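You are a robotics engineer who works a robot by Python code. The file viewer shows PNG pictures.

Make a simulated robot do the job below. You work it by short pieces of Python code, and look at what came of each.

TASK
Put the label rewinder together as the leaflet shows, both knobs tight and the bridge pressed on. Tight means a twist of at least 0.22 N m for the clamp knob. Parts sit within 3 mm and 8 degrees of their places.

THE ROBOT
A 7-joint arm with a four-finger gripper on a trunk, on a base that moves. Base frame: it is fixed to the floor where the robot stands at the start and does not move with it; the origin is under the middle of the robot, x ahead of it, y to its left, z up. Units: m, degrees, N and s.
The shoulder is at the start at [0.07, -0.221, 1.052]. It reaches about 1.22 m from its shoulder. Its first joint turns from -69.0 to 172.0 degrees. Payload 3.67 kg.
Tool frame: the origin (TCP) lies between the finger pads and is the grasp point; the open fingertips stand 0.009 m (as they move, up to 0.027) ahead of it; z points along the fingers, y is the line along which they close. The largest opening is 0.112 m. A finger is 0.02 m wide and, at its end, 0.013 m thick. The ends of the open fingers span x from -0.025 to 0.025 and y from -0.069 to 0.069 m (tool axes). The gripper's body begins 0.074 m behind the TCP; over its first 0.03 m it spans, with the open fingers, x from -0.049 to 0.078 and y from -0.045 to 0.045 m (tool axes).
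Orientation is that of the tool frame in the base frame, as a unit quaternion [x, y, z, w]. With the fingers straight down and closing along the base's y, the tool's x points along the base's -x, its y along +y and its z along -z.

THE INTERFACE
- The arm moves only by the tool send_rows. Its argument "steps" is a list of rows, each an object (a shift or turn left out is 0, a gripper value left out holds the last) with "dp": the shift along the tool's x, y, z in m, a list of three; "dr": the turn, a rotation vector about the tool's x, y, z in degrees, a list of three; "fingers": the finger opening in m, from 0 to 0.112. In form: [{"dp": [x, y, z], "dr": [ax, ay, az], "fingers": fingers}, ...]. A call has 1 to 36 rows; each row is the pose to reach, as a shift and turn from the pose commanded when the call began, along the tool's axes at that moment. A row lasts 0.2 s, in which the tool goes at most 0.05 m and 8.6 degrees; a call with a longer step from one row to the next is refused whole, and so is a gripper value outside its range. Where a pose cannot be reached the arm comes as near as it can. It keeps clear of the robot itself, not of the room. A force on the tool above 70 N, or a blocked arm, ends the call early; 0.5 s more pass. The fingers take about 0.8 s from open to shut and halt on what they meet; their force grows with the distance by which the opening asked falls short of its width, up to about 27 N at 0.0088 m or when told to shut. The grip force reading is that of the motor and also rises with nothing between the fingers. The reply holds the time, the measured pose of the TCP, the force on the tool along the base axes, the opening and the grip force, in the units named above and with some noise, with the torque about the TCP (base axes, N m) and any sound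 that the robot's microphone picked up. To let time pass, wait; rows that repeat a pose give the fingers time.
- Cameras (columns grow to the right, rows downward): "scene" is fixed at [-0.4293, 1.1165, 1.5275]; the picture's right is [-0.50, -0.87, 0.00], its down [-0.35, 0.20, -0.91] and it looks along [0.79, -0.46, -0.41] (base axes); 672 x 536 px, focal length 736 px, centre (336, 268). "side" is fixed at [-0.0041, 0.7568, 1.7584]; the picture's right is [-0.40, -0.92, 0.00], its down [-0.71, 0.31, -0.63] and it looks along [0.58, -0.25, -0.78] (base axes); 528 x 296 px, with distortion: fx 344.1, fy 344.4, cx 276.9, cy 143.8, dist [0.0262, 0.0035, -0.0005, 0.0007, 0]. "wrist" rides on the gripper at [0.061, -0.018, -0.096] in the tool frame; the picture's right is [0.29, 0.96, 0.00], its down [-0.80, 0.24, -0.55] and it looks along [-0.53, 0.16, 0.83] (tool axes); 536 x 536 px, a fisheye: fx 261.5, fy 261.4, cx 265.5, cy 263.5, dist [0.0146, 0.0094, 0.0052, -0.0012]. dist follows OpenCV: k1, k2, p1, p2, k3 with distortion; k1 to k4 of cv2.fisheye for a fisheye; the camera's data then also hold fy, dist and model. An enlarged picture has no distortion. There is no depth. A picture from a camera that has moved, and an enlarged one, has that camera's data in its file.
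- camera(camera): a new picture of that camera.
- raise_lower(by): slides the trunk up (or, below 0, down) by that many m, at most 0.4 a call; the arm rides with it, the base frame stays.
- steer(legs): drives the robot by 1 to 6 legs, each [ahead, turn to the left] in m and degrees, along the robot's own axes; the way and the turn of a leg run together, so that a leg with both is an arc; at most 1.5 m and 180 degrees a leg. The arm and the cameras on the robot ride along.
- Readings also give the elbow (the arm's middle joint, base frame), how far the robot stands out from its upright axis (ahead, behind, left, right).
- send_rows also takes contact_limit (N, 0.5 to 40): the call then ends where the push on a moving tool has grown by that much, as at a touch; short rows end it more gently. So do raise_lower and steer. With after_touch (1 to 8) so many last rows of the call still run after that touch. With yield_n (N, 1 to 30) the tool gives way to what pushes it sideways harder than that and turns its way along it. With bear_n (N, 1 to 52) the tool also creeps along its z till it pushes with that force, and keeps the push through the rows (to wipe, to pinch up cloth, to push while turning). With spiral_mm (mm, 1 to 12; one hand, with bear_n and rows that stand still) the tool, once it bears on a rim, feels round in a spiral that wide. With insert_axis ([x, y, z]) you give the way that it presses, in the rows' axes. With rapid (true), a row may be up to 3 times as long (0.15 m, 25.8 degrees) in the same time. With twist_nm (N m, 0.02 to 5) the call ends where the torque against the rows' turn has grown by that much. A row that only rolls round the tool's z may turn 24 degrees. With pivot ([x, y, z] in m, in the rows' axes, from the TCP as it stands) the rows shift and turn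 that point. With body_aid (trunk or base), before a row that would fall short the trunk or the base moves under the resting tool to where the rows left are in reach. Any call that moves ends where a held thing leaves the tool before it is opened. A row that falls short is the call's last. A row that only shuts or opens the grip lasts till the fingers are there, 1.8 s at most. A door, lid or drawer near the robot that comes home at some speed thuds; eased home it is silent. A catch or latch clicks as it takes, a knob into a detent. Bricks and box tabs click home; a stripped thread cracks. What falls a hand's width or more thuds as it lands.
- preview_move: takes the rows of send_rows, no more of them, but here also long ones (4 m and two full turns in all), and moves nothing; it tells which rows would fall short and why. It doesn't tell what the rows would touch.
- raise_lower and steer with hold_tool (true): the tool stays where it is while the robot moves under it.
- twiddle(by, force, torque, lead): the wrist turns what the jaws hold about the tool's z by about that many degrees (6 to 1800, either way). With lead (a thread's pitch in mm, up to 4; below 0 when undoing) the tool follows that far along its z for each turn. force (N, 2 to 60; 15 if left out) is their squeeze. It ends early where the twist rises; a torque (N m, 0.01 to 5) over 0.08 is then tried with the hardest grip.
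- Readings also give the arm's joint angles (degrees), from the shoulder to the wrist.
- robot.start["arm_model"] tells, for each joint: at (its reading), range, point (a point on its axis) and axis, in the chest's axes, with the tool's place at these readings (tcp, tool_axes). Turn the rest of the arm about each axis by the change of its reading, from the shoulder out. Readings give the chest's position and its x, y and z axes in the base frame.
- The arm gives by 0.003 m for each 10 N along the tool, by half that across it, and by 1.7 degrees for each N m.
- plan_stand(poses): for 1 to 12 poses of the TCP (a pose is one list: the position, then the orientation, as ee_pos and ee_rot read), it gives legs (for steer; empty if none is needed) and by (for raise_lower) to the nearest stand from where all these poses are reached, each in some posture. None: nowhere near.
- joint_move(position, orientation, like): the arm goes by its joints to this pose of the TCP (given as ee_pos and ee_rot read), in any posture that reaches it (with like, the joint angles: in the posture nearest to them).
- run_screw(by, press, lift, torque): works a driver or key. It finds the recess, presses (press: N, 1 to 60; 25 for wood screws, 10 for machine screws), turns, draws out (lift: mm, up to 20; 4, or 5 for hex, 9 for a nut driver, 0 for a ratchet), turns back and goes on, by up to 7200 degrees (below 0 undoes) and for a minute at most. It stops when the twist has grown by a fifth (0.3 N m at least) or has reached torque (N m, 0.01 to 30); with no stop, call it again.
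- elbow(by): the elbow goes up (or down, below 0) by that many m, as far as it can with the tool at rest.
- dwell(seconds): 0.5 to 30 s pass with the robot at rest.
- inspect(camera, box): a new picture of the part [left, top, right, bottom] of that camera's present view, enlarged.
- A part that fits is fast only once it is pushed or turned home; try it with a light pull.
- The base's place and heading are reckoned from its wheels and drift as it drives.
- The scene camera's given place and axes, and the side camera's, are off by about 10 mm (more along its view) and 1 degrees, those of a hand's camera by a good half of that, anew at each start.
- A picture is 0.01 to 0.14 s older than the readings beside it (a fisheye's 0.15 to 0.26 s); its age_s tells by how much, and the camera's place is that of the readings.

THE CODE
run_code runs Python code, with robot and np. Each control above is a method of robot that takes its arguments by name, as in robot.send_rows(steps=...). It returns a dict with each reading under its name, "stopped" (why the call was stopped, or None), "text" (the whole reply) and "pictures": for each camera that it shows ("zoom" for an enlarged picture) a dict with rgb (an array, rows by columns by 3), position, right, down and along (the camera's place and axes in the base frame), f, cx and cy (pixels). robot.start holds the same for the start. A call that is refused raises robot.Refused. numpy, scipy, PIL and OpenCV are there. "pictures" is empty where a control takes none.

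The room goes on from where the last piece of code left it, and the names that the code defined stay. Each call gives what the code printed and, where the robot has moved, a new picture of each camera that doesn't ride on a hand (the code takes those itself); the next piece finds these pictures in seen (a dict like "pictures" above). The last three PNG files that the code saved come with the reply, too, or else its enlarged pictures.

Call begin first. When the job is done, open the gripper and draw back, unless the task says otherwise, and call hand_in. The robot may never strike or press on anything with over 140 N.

Request:
begin()

```text
The code runs in /workdir/runs/start0.
time: 0.0
ee_pos: [0.2691, 0.3513, 1.2158]
ee_rot: [-0.001, 1.0, 0.0, 0.0]
ft_force: [0.3, -0.1, 0.5]
wrist_torque: [0.01, -0.03, -0.01]
gripper_width: 0.112
finger_force: 0.0
joint angles: [127.2, -11.4, 111.2, 97.2, 127.8, 95.8, -62.4]
elbow: [0.4619, -0.0828, 1.3683]
trunk travel left (down, up): [-0.5, 0.34]
robot x, y, heading: [0.0027, -0.0034, 0.1]
stands out: [0.56, 0.28, 0.427, 0.3]
chest position: [0.0008, -0.0002, 1.0523]
chest axes: [[1.0, 0.0, -0.0001], [0.0, 1.0, 0.0], [0.0001, 0.0, 1.0]]
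at 0 s; pictures: scene, side
```

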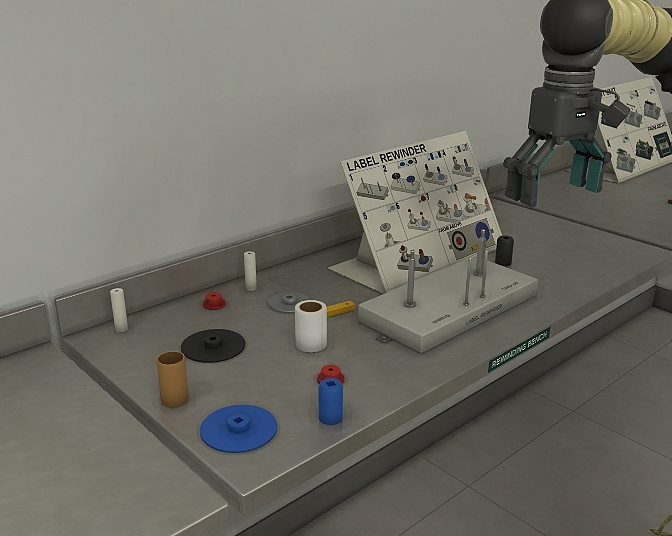

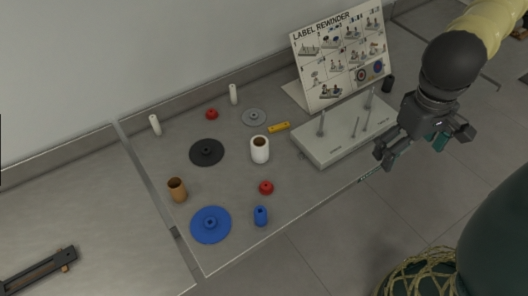

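```python
print(robot.start.keys())
print(robot.start['arm_model'])
for k,v in robot.start['pictures'].items():
    print(k,{a:b for a,b in v.items() if a!='rgb'})
r=robot.inspect(camera='scene',box=[335,125,505,295])
print({a:b for a,b in r['pictures']['zoom'].items() if a!='rgb'}, r['pictures']['zoom']['rgb'].shape)
print(r['text'])
```

```text
dict_keys(['stopped', 'text', 'time', 'ee_pos', 'ee_rot', 'ft_force', 'wrist_torque', 'gripper_width', 'finger_force', 'joint angles', 'elbow', 'trunk travel left (down, up)', 'robot x, y, heading', 'stands out', 'chest position', 'chest axes', 'pictures', 'arm_model'])
{'at': [127.16, -11.38, 111.23, 97.24, 127.8, 95.82, -62.39], 'range': [[-66.0, 170.0], [-23.0, 147.0], [-147.0, 147.0], [2.0, 144.0], [-164.0, 164.0], [-115.0, 115.0], [-172.0, 172.0]], 'point': [[0.0699, -0.1362, 0.0001], [0.0699, -0.2215, 0.0001], [0.1917, -0.1907, 0.0925], [0.4627, -0.0855, 0.3146], [0.4186, 0.0613, 0.3524], [0.2681, 0.3491, 0.3855], [0.2681, 0.3491, 0.3305]], 'axis': [[0.0, -1.0, 0.0], [0.6042, 0.0, -0.7969], [0.7812, 0.1973, 0.5923], [-0.5062, -0.355, 0.7859], [-0.4609, 0.8816, 0.1014], [-0.8862, -0.4633, -0.0003], [0.0003, 0.0001, -1.0]], 'slides': [False, False, False, False, False, False, False], 'tcp': [0.2682, 0.3491, 0.164], 'tool_axes': [[-1.0, 0.0002, -0.0003], [0.0002, 1.0, 0.0001], [0.0003, 0.0001, -1.0]]}
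scene {'position': array([-0.4293,  1.1165,  1.5275]), 'right': array([-0.5014, -0.8652,  0.    ]), 'down': array([-0.3524,  0.2042, -0.9133]), 'along': array([ 0.7902, -0.458 , -0.4073]), 'f': 736.3, 'cx': 336.0, 'cy': 268.0, 'age_s': 0.095}
wrist {'position': array([0.2095, 0.3309, 1.3125]), 'right': array([-0.2884,  0.9574, -0.002 ]), 'down': array([0.7967, 0.2411, 0.5542]), 'along': array([ 0.5311,  0.1582, -0.8324]), 'f': 261.5, 'cx': 265.5, 'cy': 263.5, 'fy': 261.4, 'dist': array([ 0.0146,  0.0094,  0.0052, -0.0012]), 'model': 'fisheye', 'age_s': 0.202}
side {'position': array([-0.0041,  0.7568,  1.7584]), 'right': array([-0.399 , -0.9169,  0.    ]), 'down': array([-0.7123,  0.31  , -0.6297]), 'along': array([ 0.5774, -0.2513, -0.7769]), 'f': 344.1, 'cx': 276.9, 'cy': 143.8, 'fy': 344.4, 'dist': array([ 0.0262,  0.0035, -0.0005,  0.0007,  0.    ]), 'model': 'radial', 'age_s': 0.092}
{'position': array([-0.4293,  1.1165,  1.5275]), 'right': array([-0.5014, -0.8652,  0.    ]), 'down': array([-0.3524,  0.2042, -0.9133]), 'along': array([ 0.7902, -0.458 , -0.4073]), 'f': 2321.6, 'cx': 71.2, 'cy': 450.9, 'age_s': 0.095} (536, 672, 3)
3.15 times; it has an f, cx and cy of its own
at 0 s; pictures: 002_zoom.png
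```

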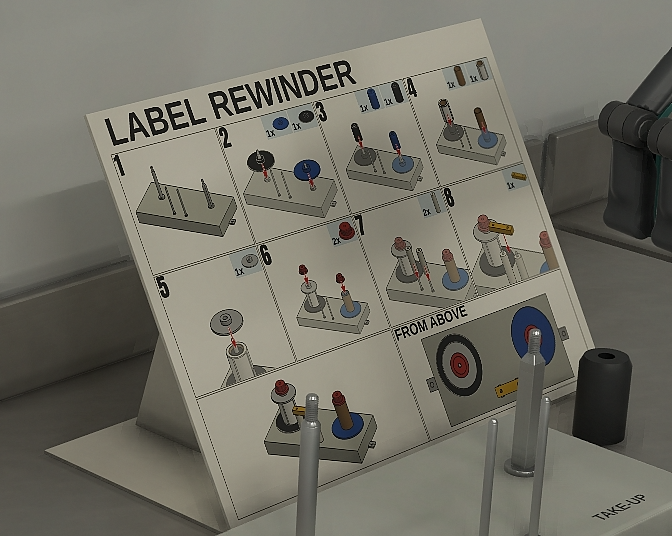

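```python
for b in ([345,150,425,215],[410,135,490,200],[360,195,440,260]):
    r=robot.inspect(camera='scene',box=b)
```

```text
at 0 s; pictures: 003_zoom.png, 004_zoom.png, 005_zoom.png
```

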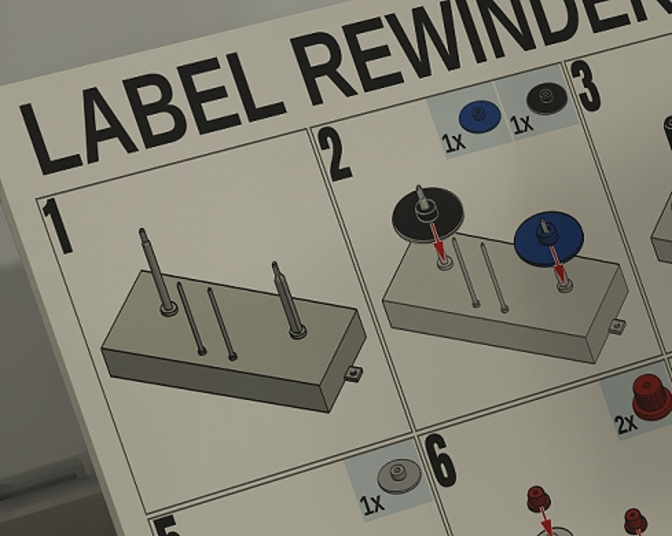

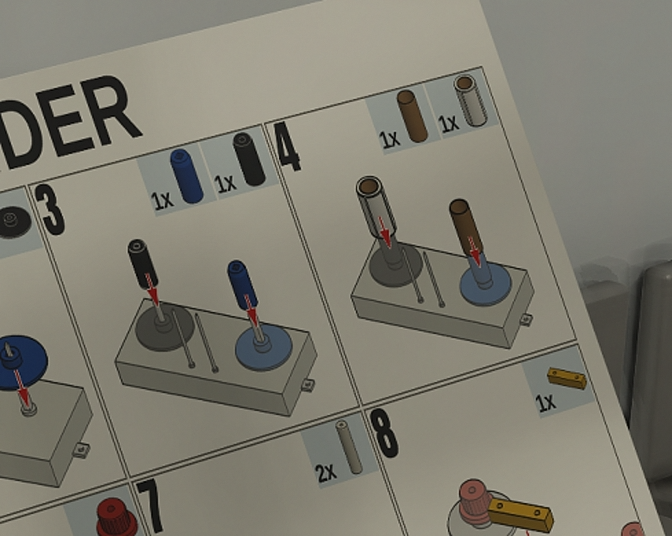

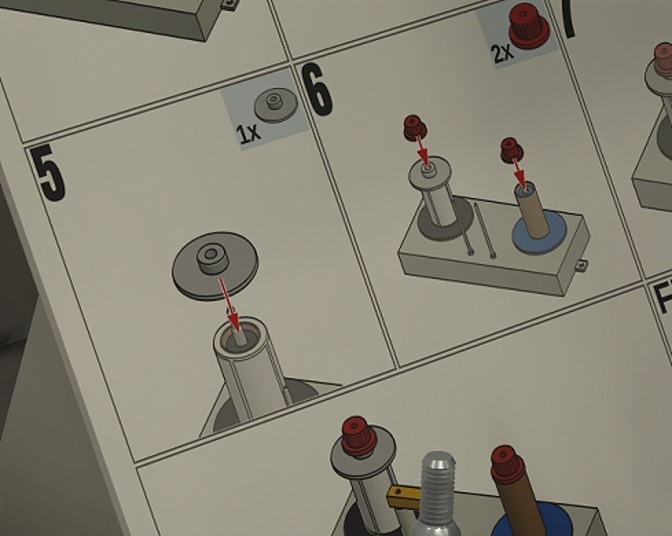

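```python
from PIL import Image
def save(p,name): Image.fromarray(p['rgb'] if isinstance(p,dict) else p).save(name)
save(robot.inspect(camera='scene',box=[425,175,505,240])['pictures']['zoom'],'a.png')
save(robot.inspect(camera='scene',box=[390,210,500,290])['pictures']['zoom'],'b.png')
save(robot.camera(camera='wrist')['pictures']['wrist'],'c.png')
```

```text
at 0 s; pictures: a.png, b.png, c.png
```

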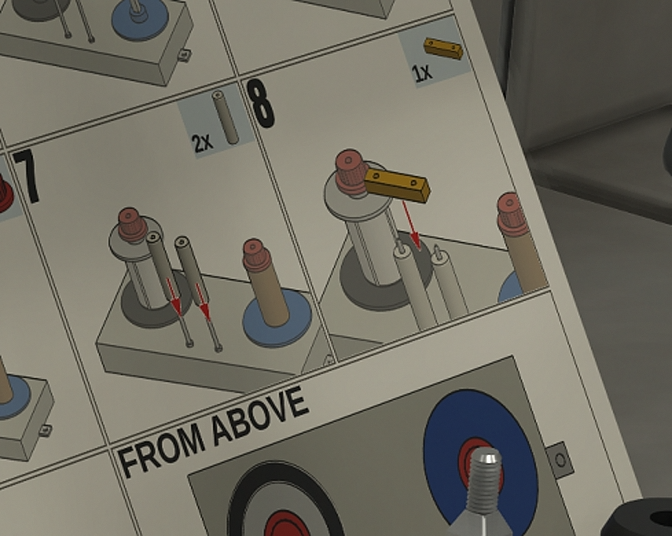

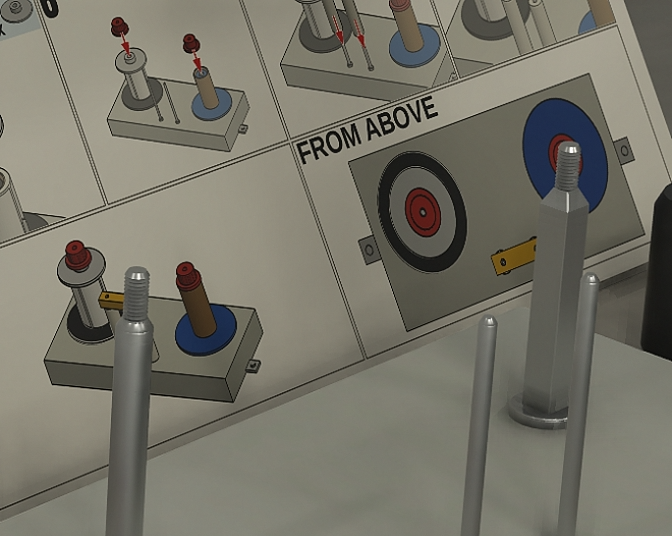

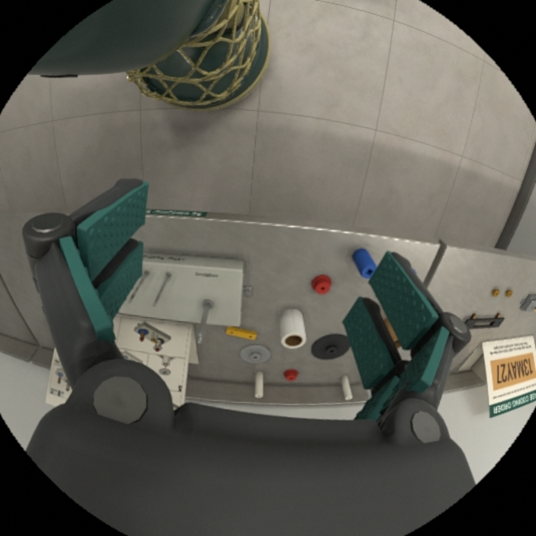

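```python
Z={}
for n,b in dict(a=[140,320,370,470],b=[95,240,265,375],c=[255,270,425,405]).items():
    Z[n]=robot.inspect(camera='scene',box=b)['pictures']['zoom']; save(Z[n],n+'.png')
```

```text
at 0 s; pictures: a.png, b.png, c.png
```

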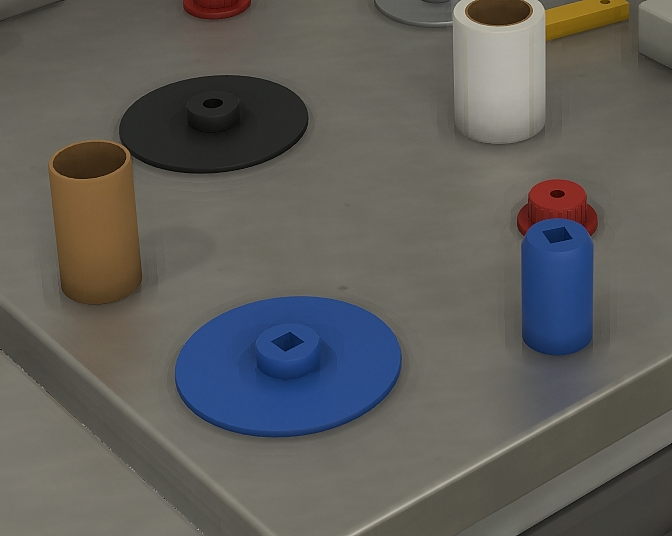

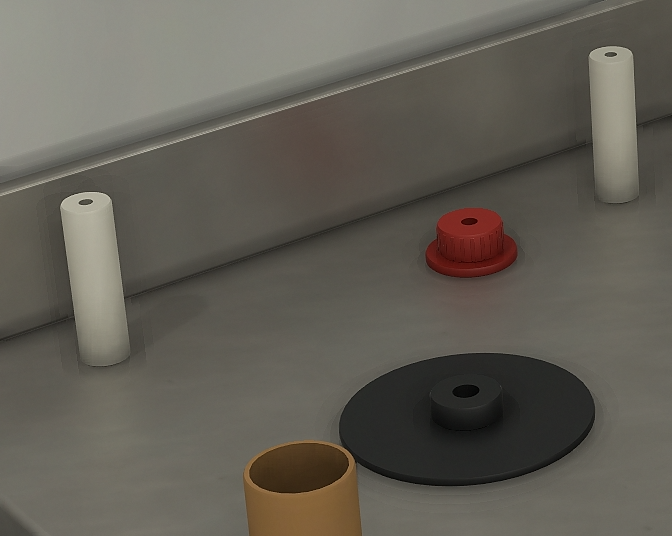

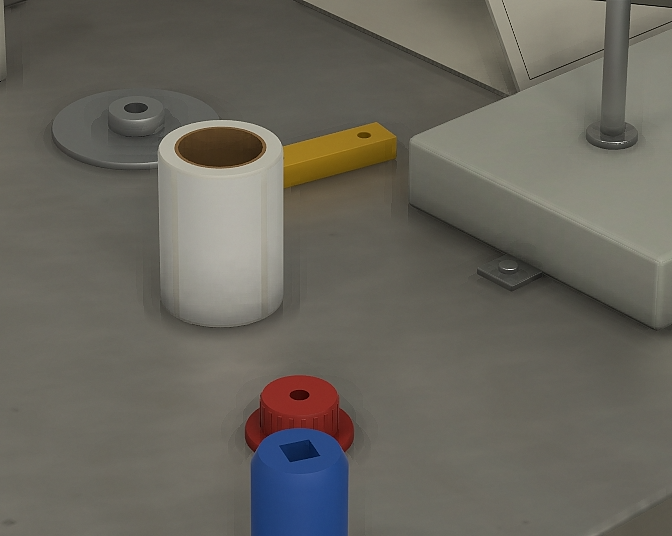

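```python
Z['d']=robot.inspect(camera='scene',box=[350,210,550,370])['pictures']['zoom']; save(Z['d'],'a.png')
Z['e']=robot.inspect(camera='side',box=[275,70,410,175])['pictures']['zoom']; save(Z['e'],'b.png')
Z['f']=robot.inspect(camera='side',box=[130,75,310,255])['pictures']['zoom']; save(Z['f'],'c.png')
for k in 'def': print({a:b for a,b in Z[k].items() if a!='rgb'})
```

```text
{'position': array([-0.4293,  1.1165,  1.5275]), 'right': array([-0.5014, -0.8652,  0.    ]), 'down': array([-0.3524,  0.2042, -0.9133]), 'along': array([ 0.7902, -0.458 , -0.4073]), 'f': 2466.7, 'cx': -45.9, 'cy': 194.3, 'age_s': 0.095}
{'position': array([-0.0041,  0.7568,  1.7584]), 'right': array([-0.399 , -0.9169,  0.    ]), 'down': array([-0.7123,  0.31  , -0.6297]), 'along': array([ 0.5774, -0.2513, -0.7769]), 'f': 973.1, 'cx': 79.3, 'cy': 208.0, 'age_s': 0.092}
{'position': array([-0.0041,  0.7568,  1.7584]), 'right': array([-0.399 , -0.9169,  0.    ]), 'down': array([-0.7123,  0.31  , -0.6297]), 'along': array([ 0.5774, -0.2513, -0.7769]), 'f': 568.1, 'cx': 357.4, 'cy': 113.1, 'age_s': 0.092}
at 0 s; pictures: a.png, b.png, c.png
```

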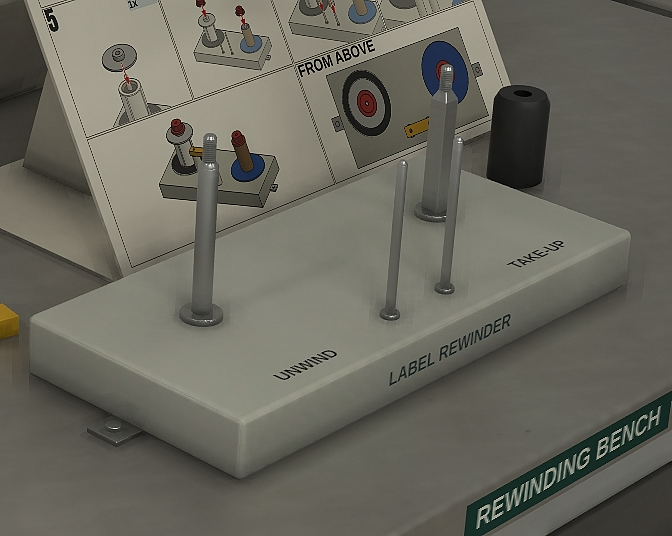

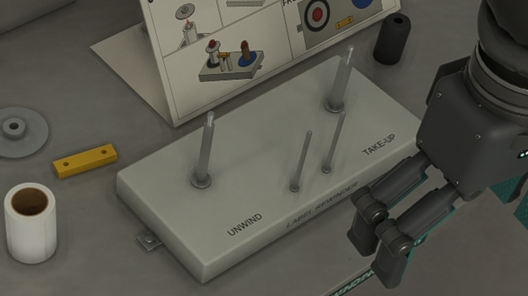

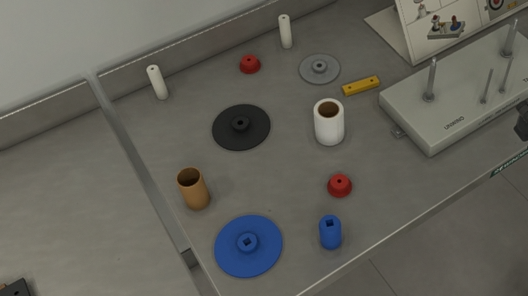

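```python
import cv2, time
from scipy.spatial.transform import Rotation as Rot
from scipy.optimize import least_squares
np.set_printoptions(precision=4,suppress=True,linewidth=150)
def camR(p):
    R=np.array([p['right'],p['down'],p['along']]).T
    U,_,Vt=np.linalg.svd(R); return U@Vt
def ray(p,uv):
    uv=np.array(uv,float).reshape(-1,1,2)
    K=np.array([[p['f'],0,p['cx']],[0,p.get('fy',p['f']),p['cy']],[0,0,1]])
    if p.get('model')=='fisheye':
        q=(uv.reshape(-1,2)-K[:2,2])/np.array([K[0,0],K[1,1]]); td=np.linalg.norm(q,axis=1); t=td.copy(); k=p['dist']
        for _ in range(20): t=td/(1+k[0]*t**2+k[1]*t**4+k[2]*t**6+k[3]*t**8)
        d=np.c_[q/np.maximum(td,1e-12)[:,None]*np.sin(t)[:,None],np.cos(t)]
    else:
        q=cv2.undistortPoints(uv,K,np.array(p.get('dist',np.zeros(5)),float)).reshape(-1,2)
        d=np.c_[q,np.ones(len(q))]; d/=np.linalg.norm(d,axis=1)[:,None]
    d=d@camR(p).T
    return d[0] if len(d)==1 else d
def proj(p,X):
    X=np.array(X,float); one=X.ndim==1; X=X.reshape(-1,3)
    c=(X-p['position'])@camR(p)
    if p.get('model')=='fisheye':
        r=np.hypot(c[:,0],c[:,1]); t=np.arctan2(r,c[:,2]); k=p['dist']
        td=t*(1+k[0]*t**2+k[1]*t**4+k[2]*t**6+k[3]*t**8); q=c[:,:2]/np.maximum(r,1e-12)[:,None]*td[:,None]
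    else:
        q=c[:,:2]/c[:,2:]
        if 'dist' in p:
            k1,k2,p1,p2,k3=p['dist']; r2=(q**2).sum(1); x,y=q.T
            s=1+k1*r2+k2*r2**2+k3*r2**3
            q=np.c_[x*s+2*p1*x*y+p2*(r2+2*x*x), y*s+p1*(r2+2*y*y)+2*p2*x*y]
    uv=q*np.array([p['f'],p.get('fy',p['f'])])+np.array([p['cx'],p['cy']])
    return uv[0] if one else uv
def tri(obs):
    A=np.zeros((3,3)); b=np.zeros(3)
    for p,uv in obs:
        d=ray(p,uv); M=np.eye(3)-np.outer(d,d); A+=M; b+=M@p['position']
    X=np.linalg.solve(A,b)
    return X,[round(float(np.linalg.norm(np.cross(X-p['position'],ray(p,uv)))),4) for p,uv in obs]
def onz(p,uv,z):
    d=ray(p,uv); 
    if d.ndim==1: return p['position']+d*(z-p['position'][2])/d[2]
    return p['position']+d*((z-p['position'][2])/d[:,2])[:,None]
S0=robot.start['pictures']
for n,o in dict(
 unw=[(Z['d'],(210,136)),(Z['e'],(210,113))], unwb=[(Z['d'],(201,314)),(Z['e'],(201,181))],
 tak=[(Z['d'],(447,67)),(Z['e'],(351,47))],
 p1=[(Z['d'],(404,162)),(Z['e'],(308,132))],p2=[(Z['d'],(459,139)),(Z['e'],(343,113))],
 khub=[(Z['d'],(523,93)),(Z['e'],(398,20))],
 bfl=[(Z['a'],(288,341)),(Z['f'],(247,241))],kfl=[(Z['a'],(212,103)),(Z['f'],(240,123))],
 bhub=[(Z['a'],(557,235)),(Z['f'],(329,223))],knob1=[(Z['a'],(557,194)),(Z['f'],(339,181))],
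 core=[(Z['a'],(90,160)),(Z['f'],(188,175))],roll=[(Z['c'],(220,146)),(Z['f'],(329,108))],
 knob2=[(Z['b'],(469,221)),(Z['f'],(249,60))],r1=[(Z['b'],(86,202)),(Z['f'],(152,68))],r2=[(Z['b'],(610,54)),(Z['f'],(283,17))],
 grey=[(Z['c'],(135,108)),(Z['f'],(319,65))],br=[(Z['c'],(364,134)),(Z['e'],(102,153))]).items():
    print(n,*tri(o))
```

```text
unw [0.6546 0.3108 0.9664] [0.0027, 0.0027]
unwb [0.6532 0.3113 0.8496] [0.0037, 0.0037]
tak [0.6963 0.0919 0.954 ] [0.0038, 0.0038]
p1 [0.5952 0.2134 0.9511] [0.0017, 0.0017]
p2 [0.6057 0.1608 0.951 ] [0.0028, 0.0028]
khub [ 0.7878 -0.0657  0.8732] [0.0043, 0.0043]
bfl [0.5048 0.7552 0.8159] [0.0022, 0.0022]
kfl [0.7726 0.6928 0.8173] [0.0043, 0.0043]
bhub [0.4515 0.6142 0.8695] [0.0017, 0.0017]
knob1 [0.5516 0.5563 0.8239] [0.0025, 0.0025]
core [0.6407 0.8169 0.8799] [0.0024, 0.0024]
roll [0.6837 0.5234 0.8833] [0.0038, 0.0038]
knob2 [0.9397 0.6235 0.8217] [0.0053, 0.0053]
r1 [0.9358 0.8274 0.8842] [0.0045, 0.0045]
r2 [0.975  0.5213 0.8869] [0.0045, 0.0045]
grey [0.8663 0.4789 0.8146] [0.0044, 0.0044]
br [0.7684 0.3916 0.8197] [0.0031, 0.0031]
at 0 s; pictures: none, as the robot has not moved
```

```python
AM=robot.start['arm_model']
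q0=np.array(AM['at']); QR=np.array(AM['range']); PT=np.array(AM['point']); AX=np.array(AM['axis']); AX/=np.linalg.norm(AX,axis=1)[:,None]
def fk(q,full=False):
    R=np.eye(3); t=np.zeros(3); pts=[]
    for i in range(7):
        pts.append(R@PT[i]+t)
        Ri=Rot.from_rotvec(AX[i]*np.radians(q[i]-q0[i])).as_matrix()
        t=t+R@(PT[i]-Ri@PT[i]); R=R@Ri
    p=R@np.array(AM['tcp'])+t; Rt=R@np.array(AM['tool_axes']).T
    return (p,Rt,np.array(pts)) if full else (p,Rt)
def Rz(a): return Rot.from_euler('z',a,degrees=True).as_matrix()
RD=np.diag([-1.,1,-1])
def down(yaw): return Rz(yaw)@RD
print('edge',onz(S0['scene'],[(243,497),(690-30,278),(60,338)],0.80))
print('leaflet',tri([(S0['scene'],(341,161)),(S0['side'],(289,34))]),tri([(S0['scene'],(467,131)),(S0['side'],(378,-2))]))
T=dict(unw=(0.654,0.311,0.97),tak=(0.696,0.092,0.96),p1=(0.595,0.213,0.93),p2=(0.606,0.161,0.93),khub=(0.788,-0.066,0.86),bfl=(0.505,0.755,0.81),kfl=(0.773,0.693,0.81),bhub=(0.45,0.614,0.86),knob1=(0.55,0.556,0.82),core=(0.64,0.817,0.87),roll=(0.684,0.523,0.87),knob2=(0.94,0.623,0.82),r1=(0.936,0.827,0.87),r2=(0.975,0.521,0.87),grey=(0.866,0.479,0.81))
poses=[list(T[k])+[0,1,0,0] for k in ['unw','tak','p1','khub','bfl','bhub','core','r1','r2','knob2']]
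print(robot.plan_stand(poses=poses)['text'])
def ik(p,R,qi,w=0.002):
    mid=QR.mean(1); half=(QR[:,1]-QR[:,0])/2
    def f(q):
        a,b,pts=fk(q,True)
        return np.r_[(a-p)*100,Rot.from_matrix(b@R.T).as_rotvec()*30,((q-mid)/half)**3*0.3]
    s=least_squares(f,np.clip(qi,QR[:,0]+1,QR[:,1]-1),bounds=(QR[:,0],QR[:,1]),max_nfev=60)
    return s.x,np.linalg.norm(s.fun[:6])
for (bx,by,h,cz) in [(0,0.33,50,1.15),(0,0.3,70,1.15)]:
    print(bx,by,h,cz)
    for k,v in T.items():
        p=Rz(-h)@(np.array(v)-[bx,by,cz])
        q,e=ik(p,Rz(-h)@down(0),np.array([60,60,60,90,90,80,0.]))
        print(k,q.round(0),round(e,2),(Rz(h)@fk(q,True)[2][3]+[bx,by,cz]).round(2))
```

```text
edge [[ 0.3535  0.8164  0.8   ]
 [ 0.5497 -0.3325  0.8   ]
 [ 0.9615  0.9483  0.8   ]]
leaflet (array([0.9279, 0.3115, 1.0809]), [0.005, 0.005]) (array([ 0.9936, -0.0921,  1.0866]), [0.0017, 0.0017])
legs: [[0.0, 74.1], [0.546, 0.0], [0.0, -74.1]]
by: 0.0
0 0.33 50 1.15
unw [ 87. 104.  98. 136.  95.  93. -98.] 0.0 [ 0.55 -0.16  1.16]
tak [  74.  128.  101.  128.   97.   82. -130.] 0.0 [ 0.36 -0.25  1.24]
p1 [  74.  121.  100.  144.   92.   81. -107.] 0.01 [ 0.42 -0.23  1.22]
p2 [  73.  128.   99.  142.   93.   79. -116.] 0.01 [ 0.37 -0.25  1.24]
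khub [  71.  128.   87.  107.   96.   70. -152.] 0.0 [ 0.37 -0.25  1.24]
bfl [107.  37.  54. 115.  93.  62. -57.] 0.0 [0.7  0.38 1.26]
kfl [105.  52.  55.  95.  98.  66. -91.] 0.0 [0.73 0.25 1.22]
bhub [116.  47.  51. 136.  88.  64. -47.] 0.0 [0.72 0.27 1.29]
knob1 [115.  61.  46. 132.  84.  66. -62.] 0.0 [0.72 0.15 1.24]
core [107.  38.  59.  97. 102.  68. -77.] 0.0 [0.71 0.37 1.26]
roll [117.  73.  52. 122.  90.  76. -84.] 0.0 [0.7  0.06 1.21]
knob2 [ 101.   56.   60.   77.  101.   71. -112.] 0.0 [0.73 0.21 1.19]
r1 [  95.   34.   68.   52.  105.   78. -115.] 0.0 [0.71 0.41 1.18]
r2 [ 108.   65.   57.   80.  101.   75. -119.] 0.0 [0.72 0.13 1.21]
grey [ 109.   74.   53.   99.   92.   71. -107.] 0.0 [0.7  0.05 1.19]
0 0.3 70 1.15
unw [  75.  133.  102.  138.   98.   83. -104.] 0.0 [ 0.51 -0.14  1.24]
tak [ 110.  147.   95.  126.   85.  115. -133.] 3.0 [ 0.39 -0.19  1.01]
p1 [  91.  147.   90.  144.   91.   92. -113.] 1.0 [ 0.38 -0.21  1.15]
p2 [  91.  147.   90.  140.   90.   96. -117.] 4.08 [ 0.38 -0.21  1.14]
khub [-15. 130.  76. 106.  45. -37. -69.] 0.0 [0.65 0.21 1.45]
bfl [113.  61.  47. 122.  88.  65. -53.] 0.0 [0.74 0.39 1.23]
kfl [109.  80.  55. 102.  90.  73. -88.] 0.0 [0.75 0.23 1.17]
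bhub [116.  76.  51. 142.  83.  77. -46.] 0.01 [0.75 0.26 1.2 ]
knob1 [ 95.  93.  68. 138.  78.  79. -64.] 0.0 [0.72 0.12 1.14]
core [114.  63.  52. 105.  97.  72. -73.] 0.0 [0.74 0.37 1.24]
roll [ 86. 102.  85. 127.  86.  83. -85.] 0.0 [0.69 0.05 1.15]
knob2 [ 106.   84.   59.   84.   93.   76. -110.] 0.0 [0.75 0.2  1.16]
r1 [ 103.   61.   60.   64.  104.   77. -110.] 0.0 [0.74 0.4  1.19]
r2 [ 100.   94.   74.   86.   90.   84. -117.] 0.0 [0.72 0.11 1.14]
grey [  87.  102.   79.  104.   87.   76. -107.] 0.0 [0.69 0.05 1.15]
at 0 s; pictures: scene, side
```

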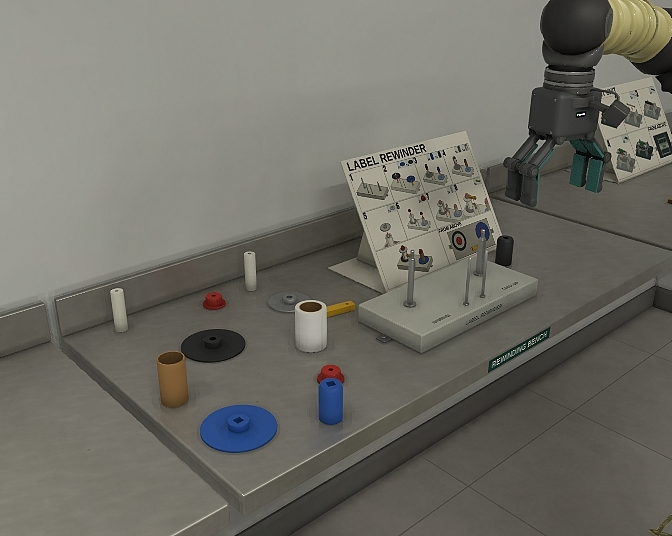

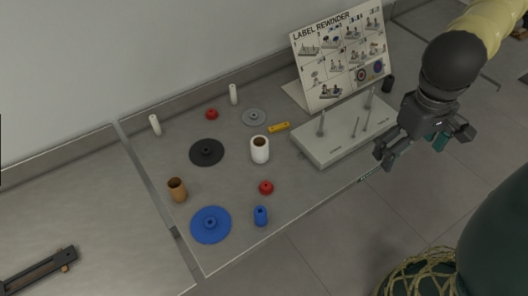

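```python
r=robot.steer(legs=[[0,92],[0.43,0],[0,-52]])
print(r['text'])
for i in range(4):
    r=robot.dwell(seconds=0.5); print(r['ee_pos'],r['ee_rot'],r['robot x, y, heading'],r['chest position'],r['ft_force'])
```

```text
time: 8.9
ee_pos: [-0.0454, 0.8639, 1.2162]
ee_rot: [-0.34, 0.94, 0.0, 0.0]
ft_force: [-0.3, 0.0, -0.5]
wrist_torque: [0.03, -0.05, -0.01]
gripper_width: 0.112
finger_force: 0.2
joint angles: [127.1, -11.4, 111.2, 97.3, 127.8, 95.8, -62.4]
elbow: [0.384, 0.6519, 1.3665]
trunk travel left (down, up): [-0.5, 0.34]
robot x, y, heading: [-0.0281, 0.4246, 39.8]
stands out: [0.56, 0.28, 0.428, 0.3]
chest position: [-0.029, 0.4228, 1.0522]
chest axes: [[0.7685, 0.6399, 0.0], [-0.6399, 0.7685, -0.0003], [-0.0002, 0.0002, 1.0]]
[-0.0453, 0.8639, 1.2163] [-0.34, 0.94, 0.0, 0.0] [-0.0281, 0.4246, 39.8] [-0.0287, 0.4227, 1.0522] [1.4, -0.3, 0.3]
[-0.0453, 0.8638, 1.2164] [-0.34, 0.94, 0.0, 0.0] [-0.0281, 0.4246, 39.9] [-0.0287, 0.4227, 1.0522] [0.0, 0.3, -0.2]
[-0.0453, 0.8639, 1.2164] [-0.34, 0.94, 0.0, 0.0] [-0.0281, 0.4246, 39.8] [-0.0287, 0.4227, 1.0522] [-0.3, -0.2, 0.8]
[-0.0453, 0.8639, 1.2163] [-0.34, 0.94, 0.0, 0.0] [-0.0281, 0.4246, 39.8] [-0.0287, 0.4227, 1.0522] [-0.5, 0.7, 0.4]
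at 11 s; pictures: scene, side
```

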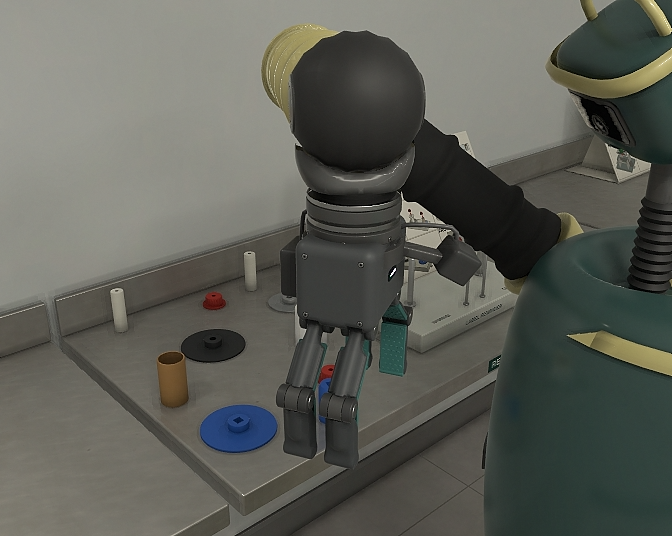

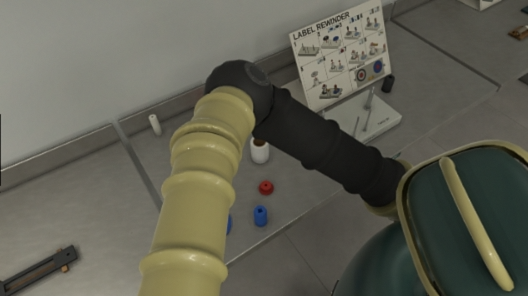

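```python
ST={'r':r}
def upd(r):
    ST['r']=r; return r
def pose(r=None):
    r=r or ST['r']; return np.array(r['ee_pos'],float),Rot.from_quat(r['ee_rot']).as_matrix()
def yawof(R): 
    M=R@RD; return np.degrees(np.arctan2(M[1,0]-M[0,1],M[0,0]+M[1,1]))
def show(r=None,tag=''):
    r=r or ST['r']; p,R=pose(r)
    print(tag,'t',r['time'],'p',p,'yaw %.1f'%yawof(R),'zax',R[:2,2].round(4),'F',r['ft_force'],'T',r['wrist_torque'],'w',r['gripper_width'],'gf',r['finger_force'],'stop',r['stopped'])
def rows_to(p,R=None,step=0.03,rstep=6.0,ease=True):
    p0,R0=pose(); R=R0 if R is None else R
    dp=R0.T@(np.array(p,float)-p0); dr=np.degrees(Rot.from_matrix(R0.T@R).as_rotvec())
    n=int(max(1,np.ceil(np.linalg.norm(dp)/step),np.ceil(np.linalg.norm(dr)/rstep)))
    if ease and n>=3:
        w=np.r_[0.35,0.7,np.ones(n-1),0.7,0.35]; s=np.cumsum(w)/w.sum()
    else: s=np.arange(1,n+1)/n
    return [dict(dp=(dp*a).tolist(),dr=(dr*a).tolist()) for a in s]
def go(p,R=None,step=0.03,rstep=6.0,fingers=None,hold=0,**kw):
    if R is not None and np.isscalar(R): R=down(R)
    while True:
        rows=rows_to(p,R,step,rstep,ease='contact_limit' not in kw)
        rows+= [dict(rows[-1]) for _ in range(hold)]
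        if fingers is not None:
            for x in rows: x['fingers']=fingers
        last=len(rows)<=36
        r=upd(robot.send_rows(steps=rows[:36],**kw))
        if r['stopped']: print('STOP',r['stopped'])
        if last or r['stopped']: return r
def prev(p,R):
    if np.isscalar(R): R=down(R)
    return robot.preview_move(steps=rows_to(p,R,0.05,8,False)[:36])['text']
def wrist(name=None):
    r=robot.camera(camera='wrist'); p=r['pictures']['wrist']; p['pose']=pose()
    if name: save(p,name)
    return p
def zoom(cam,box,name=None):
    p=robot.inspect(camera=cam,box=[int(round(b)) for b in box])['pictures']['zoom']; p['pose']=pose()
    if name: save(p,name)
    return p
print(prev((0.55,0.55,1.12),0))
r=go((0.55,0.55,1.12),0,hold=2); print(r['text'])
W={}
W[0]=wrist('a.png')
```

```text
every row is in reach
time: 17.2
ee_pos: [0.55, 0.5499, 1.1202]
ee_rot: [0.001, 1.0, -0.001, 0.0]
ft_force: [0.1, 1.5, 1.2]
mean force: [0.05, 0.02, -0.19]
wrist_torque: [0.02, -0.02, 0.01]
gripper_width: 0.112
finger_force: 0.1
joint angles: [121.3, 63.2, 91.3, 123.2, 118.7, 106.3, -75.8]
elbow: [0.6291, 0.0997, 1.1915]
joints allow a turn about the tool's z of: [260.0, -100.0]
trunk travel left (down, up): [-0.5, 0.34]
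robot x, y, heading: [-0.0281, 0.4246, 39.8]
stands out: [0.591, 0.28, 0.3, 0.751]
chest position: [-0.0281, 0.4217, 1.0527]
chest axes: [[0.7678, 0.6407, -0.0002], [-0.6407, 0.7678, 0.0005], [0.0005, -0.0003, 1.0]]
at 17 s; pictures: scene, side, a.png
```

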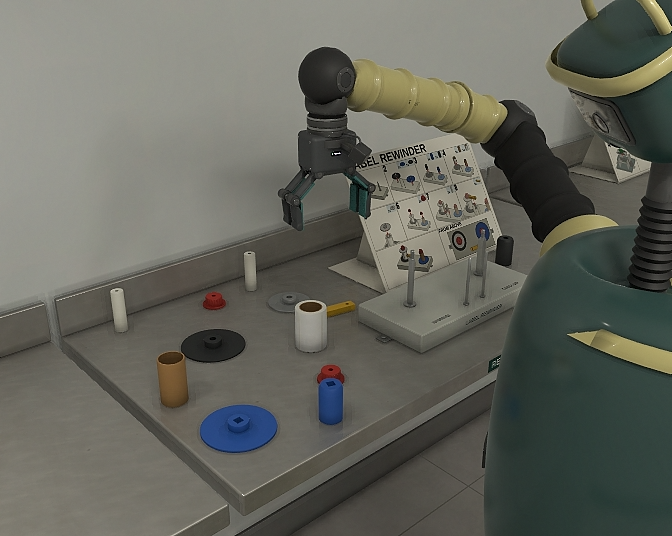

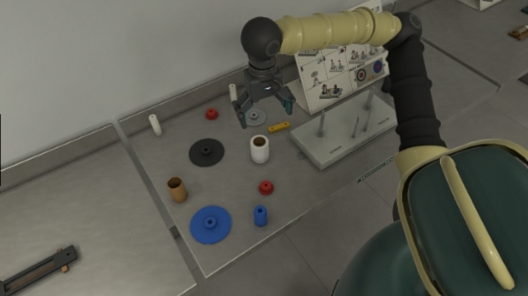

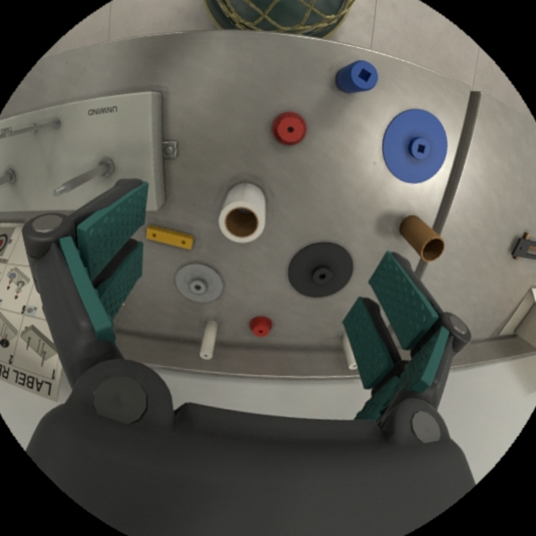

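```python
r=upd(robot.raise_lower(by=0.12,hold_tool=True)); print(r['elbow'],r['joint angles'])
r=upd(robot.elbow(by=0.10)); print(r['elbow'],r['joint angles'],r['stopped'])
r=go((0.58,0.53,1.0),0,hold=2); show(); print(r['elbow'],r['joint angles'])
W[1]=wrist('a.png')
def zat(cam,p,X,half,name=None):
    u,v=proj(p,X); return zoom(cam,[u-half,v-half,u+half,v+half],name)
z=zat('wrist',W[1],(0.5516,0.5563,0.8239),45,'b.png'); print({a:b for a,b in z.items() if a!='rgb'},z['rgb'].shape)
z=zat('wrist',W[1],(0.77,0.42,0.815),45,'c.png'); print({a:b for a,b in z.items() if a!='rgb'},z['rgb'].shape)
print({a:b for a,b in W[1].items() if a!='rgb'})
```

```text
[0.6344, 0.082, 1.2653] [112.9, 66.9, 87.0, 130.3, 108.7, 98.1, -75.5]
[0.5939, 0.0675, 1.3658] [141.3, 62.5, 54.4, 130.2, 114.0, 85.6, -80.4] None
 t 23.9 p [0.5823 0.5297 1.0006] yaw 0.0 zax [0.002 0.004] F [0.1, 0.5, 0.2] T [0.03, 0.01, 0.03] w 0.112 gf 0.1 stop None
[0.6067, 0.0605, 1.3124] [133.8, 66.6, 47.0, 131.8, 100.9, 78.1, -82.2]
{'position': array([0.5198, 0.5126, 1.0958]), 'right': array([-0.2858,  0.9583,  0.0025]), 'down': array([0.7977, 0.2364, 0.5548]), 'along': array([ 0.5311,  0.1605, -0.8319]), 'f': 1219.5, 'cx': 94.9, 'cy': 858.0, 'age_s': 0.191, 'pose': (array([0.5823, 0.5297, 1.0006]), array([[-1.   , -0.   ,  0.002],
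       [ 0.   ,  1.   ,  0.004],
       [-0.002,  0.004, -1.   ]]))} (536, 536, 3)
{'position': array([0.5198, 0.5126, 1.0958]), 'right': array([-0.2858,  0.9583,  0.0025]), 'down': array([0.7977, 0.2364, 0.5548]), 'along': array([ 0.5311,  0.1605, -0.8319]), 'f': 1244.1, 'cx': 864.5, 'cy': 181.5, 'age_s': 0.191, 'pose': (array([0.5823, 0.5297, 1.0006]), array([[-1.   , -0.   ,  0.002],
       [ 0.   ,  1.   ,  0.004],
       [-0.002,  0.004, -1.   ]]))} (536, 536, 3)
{'position': array([0.5198, 0.5126, 1.0958]), 'right': array([-0.2858,  0.9583,  0.0025]), 'down': array([0.7977, 0.2364, 0.5548]), 'along': array([ 0.5311,  0.1605, -0.8319]), 'f': 261.5, 'cx': 265.5, 'cy': 263.5, 'fy': 261.4, 'dist': array([ 0.0146,  0.0094,  0.0052, -0.0012]), 'model': 'fisheye', 'age_s': 0.191, 'pose': (array([0.5823, 0.5297, 1.0006]), array([[-1.   , -0.   ,  0.002],
       [ 0.   ,  1.   ,  0.004],
       [-0.002,  0.004, -1.   ]]))}
at 24 s; pictures: scene, side, a.png, b.png, c.png
```

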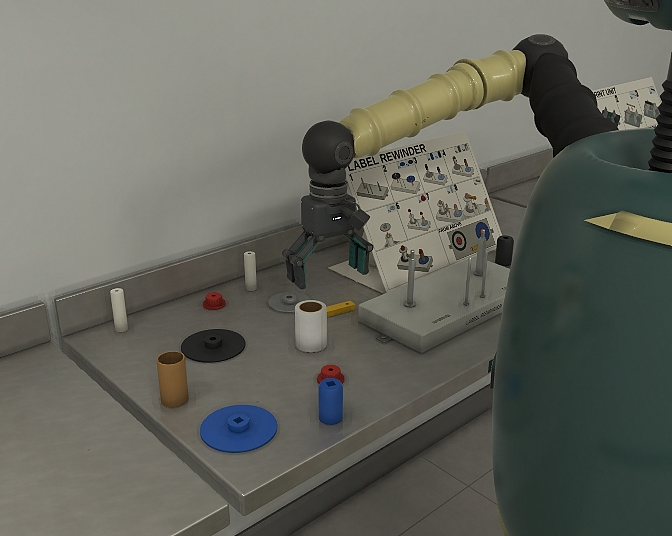

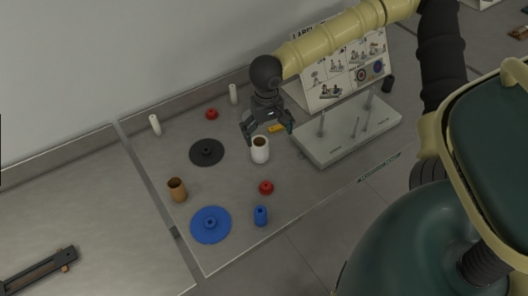

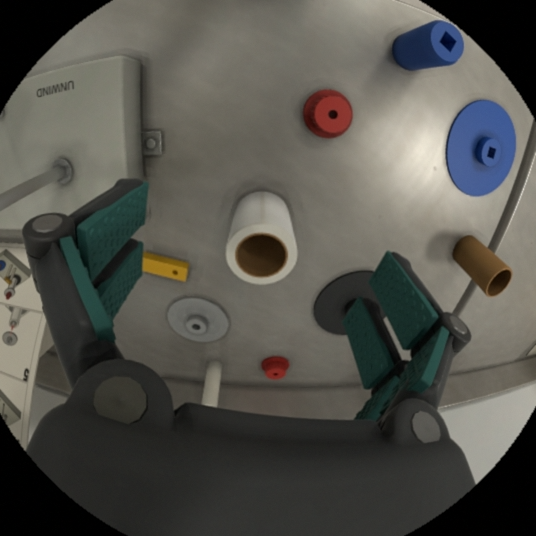

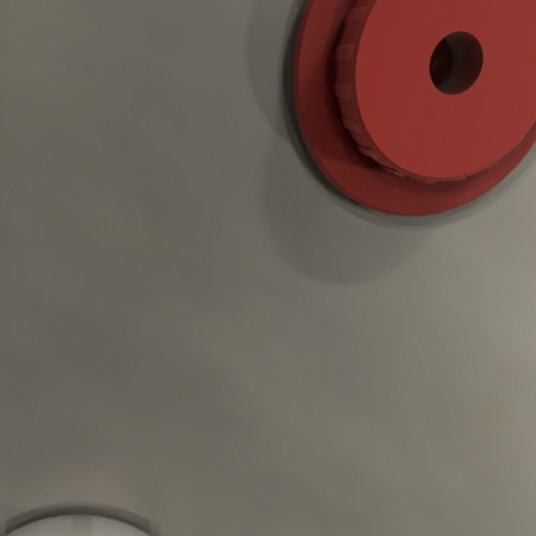

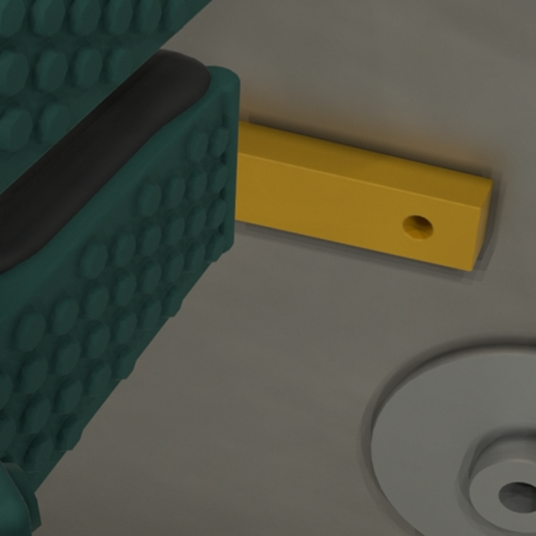

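```python
F={}
for n,a,b in [('knob1',(290.5,129.5),(333,114.5)),('bfl',(421,148.5),(491.5,152.5)),('bhub',(364.5,75),(448.5,41.5)),('br1',(184.5,242),(175.5,272.5)),('grey',(198.5,287),(196,326)),('knob2',(261,328),(276,373))]:
    X,e=tri([(W[0],a),(W[1],b)]); print(n,X,e)
for n,b,z in [('knob1',(333,114.5),0.824),('bfl',(491.5,152.5),0.816),('bhub',(448.5,41.5),0.87),('br1',(175.5,272.5),0.815),('grey',(196,326),0.815),('knob2',(276,373),0.824)]:
    F[n]=onz(W[1],b,z); print(n,F[n])
def settle(p,R=None,tol=0.0004,n=3,**kw):
    if R is not None and np.isscalar(R): R=down(R)
    r=go(p,R,hold=2,**kw)
    for i in range(n):
        if r['stopped']: break
        a,B=pose()
        if np.linalg.norm(a-p)<tol and (R is None or Rot.from_matrix(B.T@R).magnitude()<0.004): break
        r=go(p,R,hold=2)
    return r
def tilt(yaw,ax,ay): return down(yaw)@Rot.from_rotvec(np.radians([ax,ay,0])).as_matrix()
CAL=[]
def visible(p,X):
    u,v=proj(p,X)
    if np.hypot(u-265,v-263)>235 or v>385: return False
    if u<160 and v>170: return False
    if u>335 and v>243: return False
    return True
def calshot():
    upd(robot.dwell(seconds=0.6))
    p=wrist(); d={'full':p}
    for n,X in F.items():
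        if visible(p,X): d[n]=zat('wrist',p,X,45)
    CAL.append(d); print(len(CAL)-1,list(d)[1:],ST['r']['elbow'],ST['r']['joint angles'])
for p,R in [((0.58,0.55,1.0),down(0)),((0.60,0.62,0.99),down(50)),((0.66,0.60,1.0),down(100)),((0.70,0.53,1.0),down(30))]:
    r=settle(p,R); calshot()
def sheet(ims,name,cols=4,sz=268):
    rows=(len(ims)+cols-1)//cols
    S=np.zeros((rows*sz,cols*sz,3),np.uint8)
    for i,im in enumerate(ims):
        im=im['rgb'] if isinstance(im,dict) else im
        S[i//cols*sz:(i//cols+1)*sz,i%cols*sz:(i%cols+1)*sz]=cv2.resize(im,(sz,sz),interpolation=cv2.INTER_AREA)
    save(S,name)
sheet([v for d in CAL for v in d.values()],'a.png',6,200)
```

```text
knob1 [0.5054 0.5689 0.863 ] [0.0002, 0.0002]
bfl [0.4561 0.7639 0.8515] [0.0, 0.0]
bhub [0.4097 0.6249 0.9018] [0.0005, 0.0005]
br1 [0.721  0.4596 0.8486] [0.0002, 0.0002]
grey [0.8119 0.4961 0.8451] [0.0001, 0.0001]
knob2 [0.8576 0.631  0.8693] [0.0001, 0.0001]
knob1 [0.5031 0.5785 0.824 ]
bfl [0.4468 0.8004 0.816 ]
bhub [0.3921 0.6438 0.87  ]
br1 [0.7484 0.4525 0.815 ]
grey [0.847 0.494 0.815]
knob2 [0.9251 0.6548 0.824 ]
0 ['knob1', 'br1', 'grey', 'knob2'] [0.614, 0.0832, 1.3271] [132.6, 63.3, 47.5, 130.4, 101.5, 76.4, -81.4]
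1 ['knob1'] [0.6429, 0.1599, 1.3415] [125.9, 54.9, 51.8, 123.2, 102.9, 73.5, -130.7]
2 ['knob1'] [0.6592, 0.1317, 1.1331] [81.8, 62.2, 107.2, 119.4, 91.0, 100.5, -172.3]
3 ['knob1', 'br1', 'knob2'] [0.6342, 0.0593, 1.1398] [83.4, 70.8, 105.7, 117.4, 92.1, 99.3, -124.0]
at 45 s; pictures: scene, side, a.png
```

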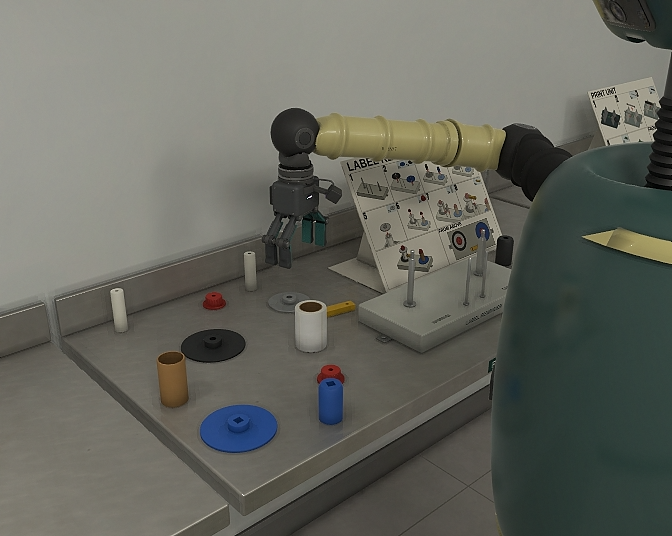

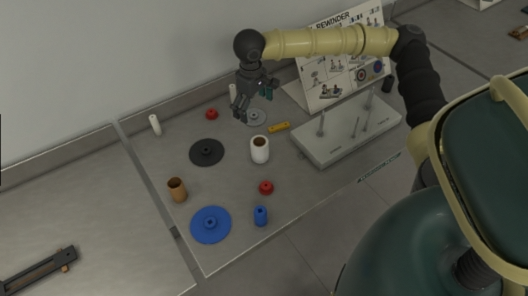

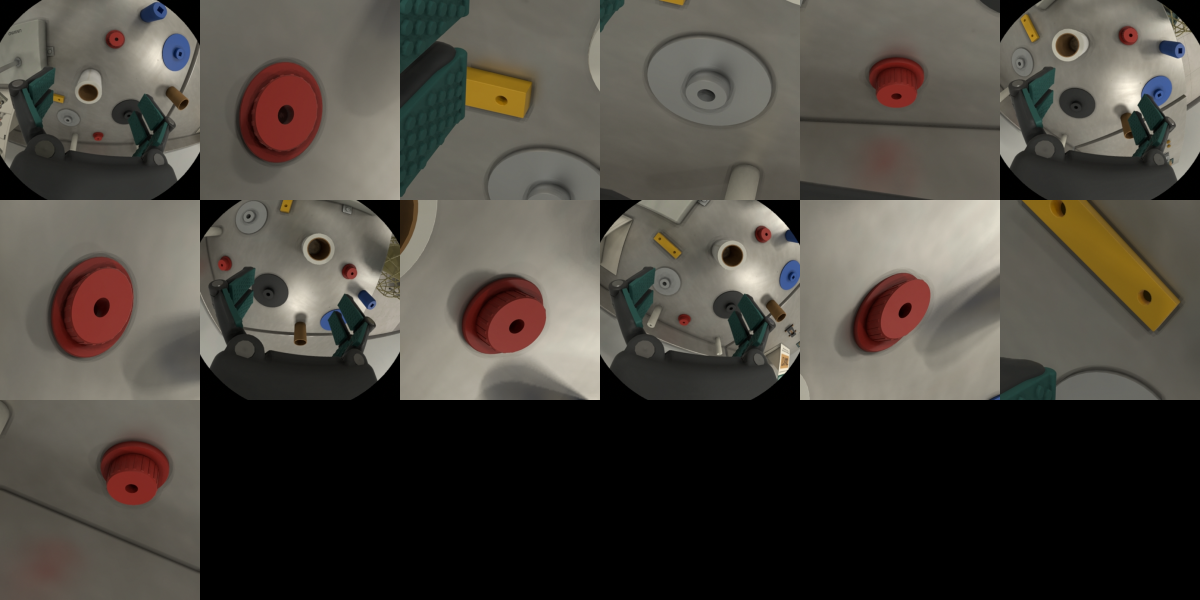

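```python
for n,a,b in [('knob1',(290.5,129.5),(333,114.5)),('bfl',(421,148.5),(491.5,152.5)),('bhub',(364.5,75),(448.5,41.5)),('br1',(184.5,242),(175.5,272.5)),('grey',(198.5,287),(196,326)),('knob2',(261,328),(276,373))]:
    F[n]=tri([(W[0],a),(W[1],b)])[0]
r=go((0.68,0.58,1.02),0)
r=upd(robot.elbow(by=0.2)); print(r['elbow'])
for p,R in [((0.74,0.58,1.0),down(0)),((0.70,0.60,1.0),down(-50)),((0.68,0.62,1.0),down(-100)),((0.66,0.60,1.0),down(-160)),((0.68,0.60,1.02),tilt(-80,20,0)),((0.68,0.60,1.02),tilt(-60,-20,0)),((0.68,0.58,1.02),tilt(-10,0,22)),((0.66,0.58,1.02),tilt(0,0,-18)),((0.52,0.68,1.02),down(0)),((0.50,0.66,1.0),down(40))]:
    t=prev(p,R)
    if 'every row' not in t: print('skip',p,t); continue
    r=settle(p,R); calshot()
sheet([v for d in CAL[4:] for v in d.values()],'a.png',8,160)
```

```text
[0.6495, 0.1032, 1.1769]
4 ['br1', 'grey', 'knob2'] [0.6523, 0.1081, 1.172] [83.9, 65.0, 100.7, 109.3, 89.2, 95.6, -96.0]
5 ['br1', 'grey'] [0.656, 0.123, 1.1737] [84.8, 63.3, 100.1, 113.1, 89.9, 95.9, -40.6]
6 ['br1', 'knob2'] [0.6629, 0.1448, 1.1712] [82.6, 61.0, 102.2, 114.1, 89.4, 96.6, 12.5]
7 ['knob1', 'br1', 'grey'] [0.6558, 0.1213, 1.1702] [82.5, 63.6, 101.8, 117.9, 89.6, 96.0, 73.6]
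8 ['knob1', 'br1'] [0.6663, 0.1452, 1.1613] [82.0, 60.7, 104.5, 105.0, 108.1, 103.5, -12.5]
9 ['grey', 'knob2'] [0.6402, 0.0828, 1.1717] [83.4, 68.1, 102.5, 126.2, 73.0, 88.4, -22.6]
10 ['knob1', 'bfl', 'grey', 'knob2'] [0.6516, 0.104, 1.1631] [82.2, 65.4, 104.3, 107.1, 111.2, 97.3, -86.3]
11 ['br1', 'grey', 'knob2'] [0.6534, 0.1064, 1.1801] [89.7, 65.4, 97.6, 127.1, 76.2, 99.4, -80.5]
Traceback (most recent call last):
  File "code12", line 9, in <module>
    r=settle(p,R); calshot()
                   ~~~~~~~^^
  File "code11", line 28, in calshot
    if visible(p,X): d[n]=zat('wrist',p,X,45)
                          ~~~^^^^^^^^^^^^^^^^
  File "code10", line 7, in zat
    u,v=proj(p,X); return zoom(cam,[u-half,v-half,u+half,v+half],name)
                          ~~~~^^^^^^^^^^^^^^^^^^^^^^^^^^^^^^^^^^^^^^^^
  File "code9", line 39, in zoom
    p=robot.inspect(camera=cam,box=[int(round(b)) for b in box])['pictures']['zoom']; p['pose']=pose()
      ~~~~~~~~~~~~~^^^^^^^^^^^^^^^^^^^^^^^^^^^^^^^^^^^^^^^^^^^^^
Refused: -7 is not a number from 0 to 536
at 100 s; pictures: scene, side, 146_zoom.png, 152_zoom.png, 153_zoom.png
```

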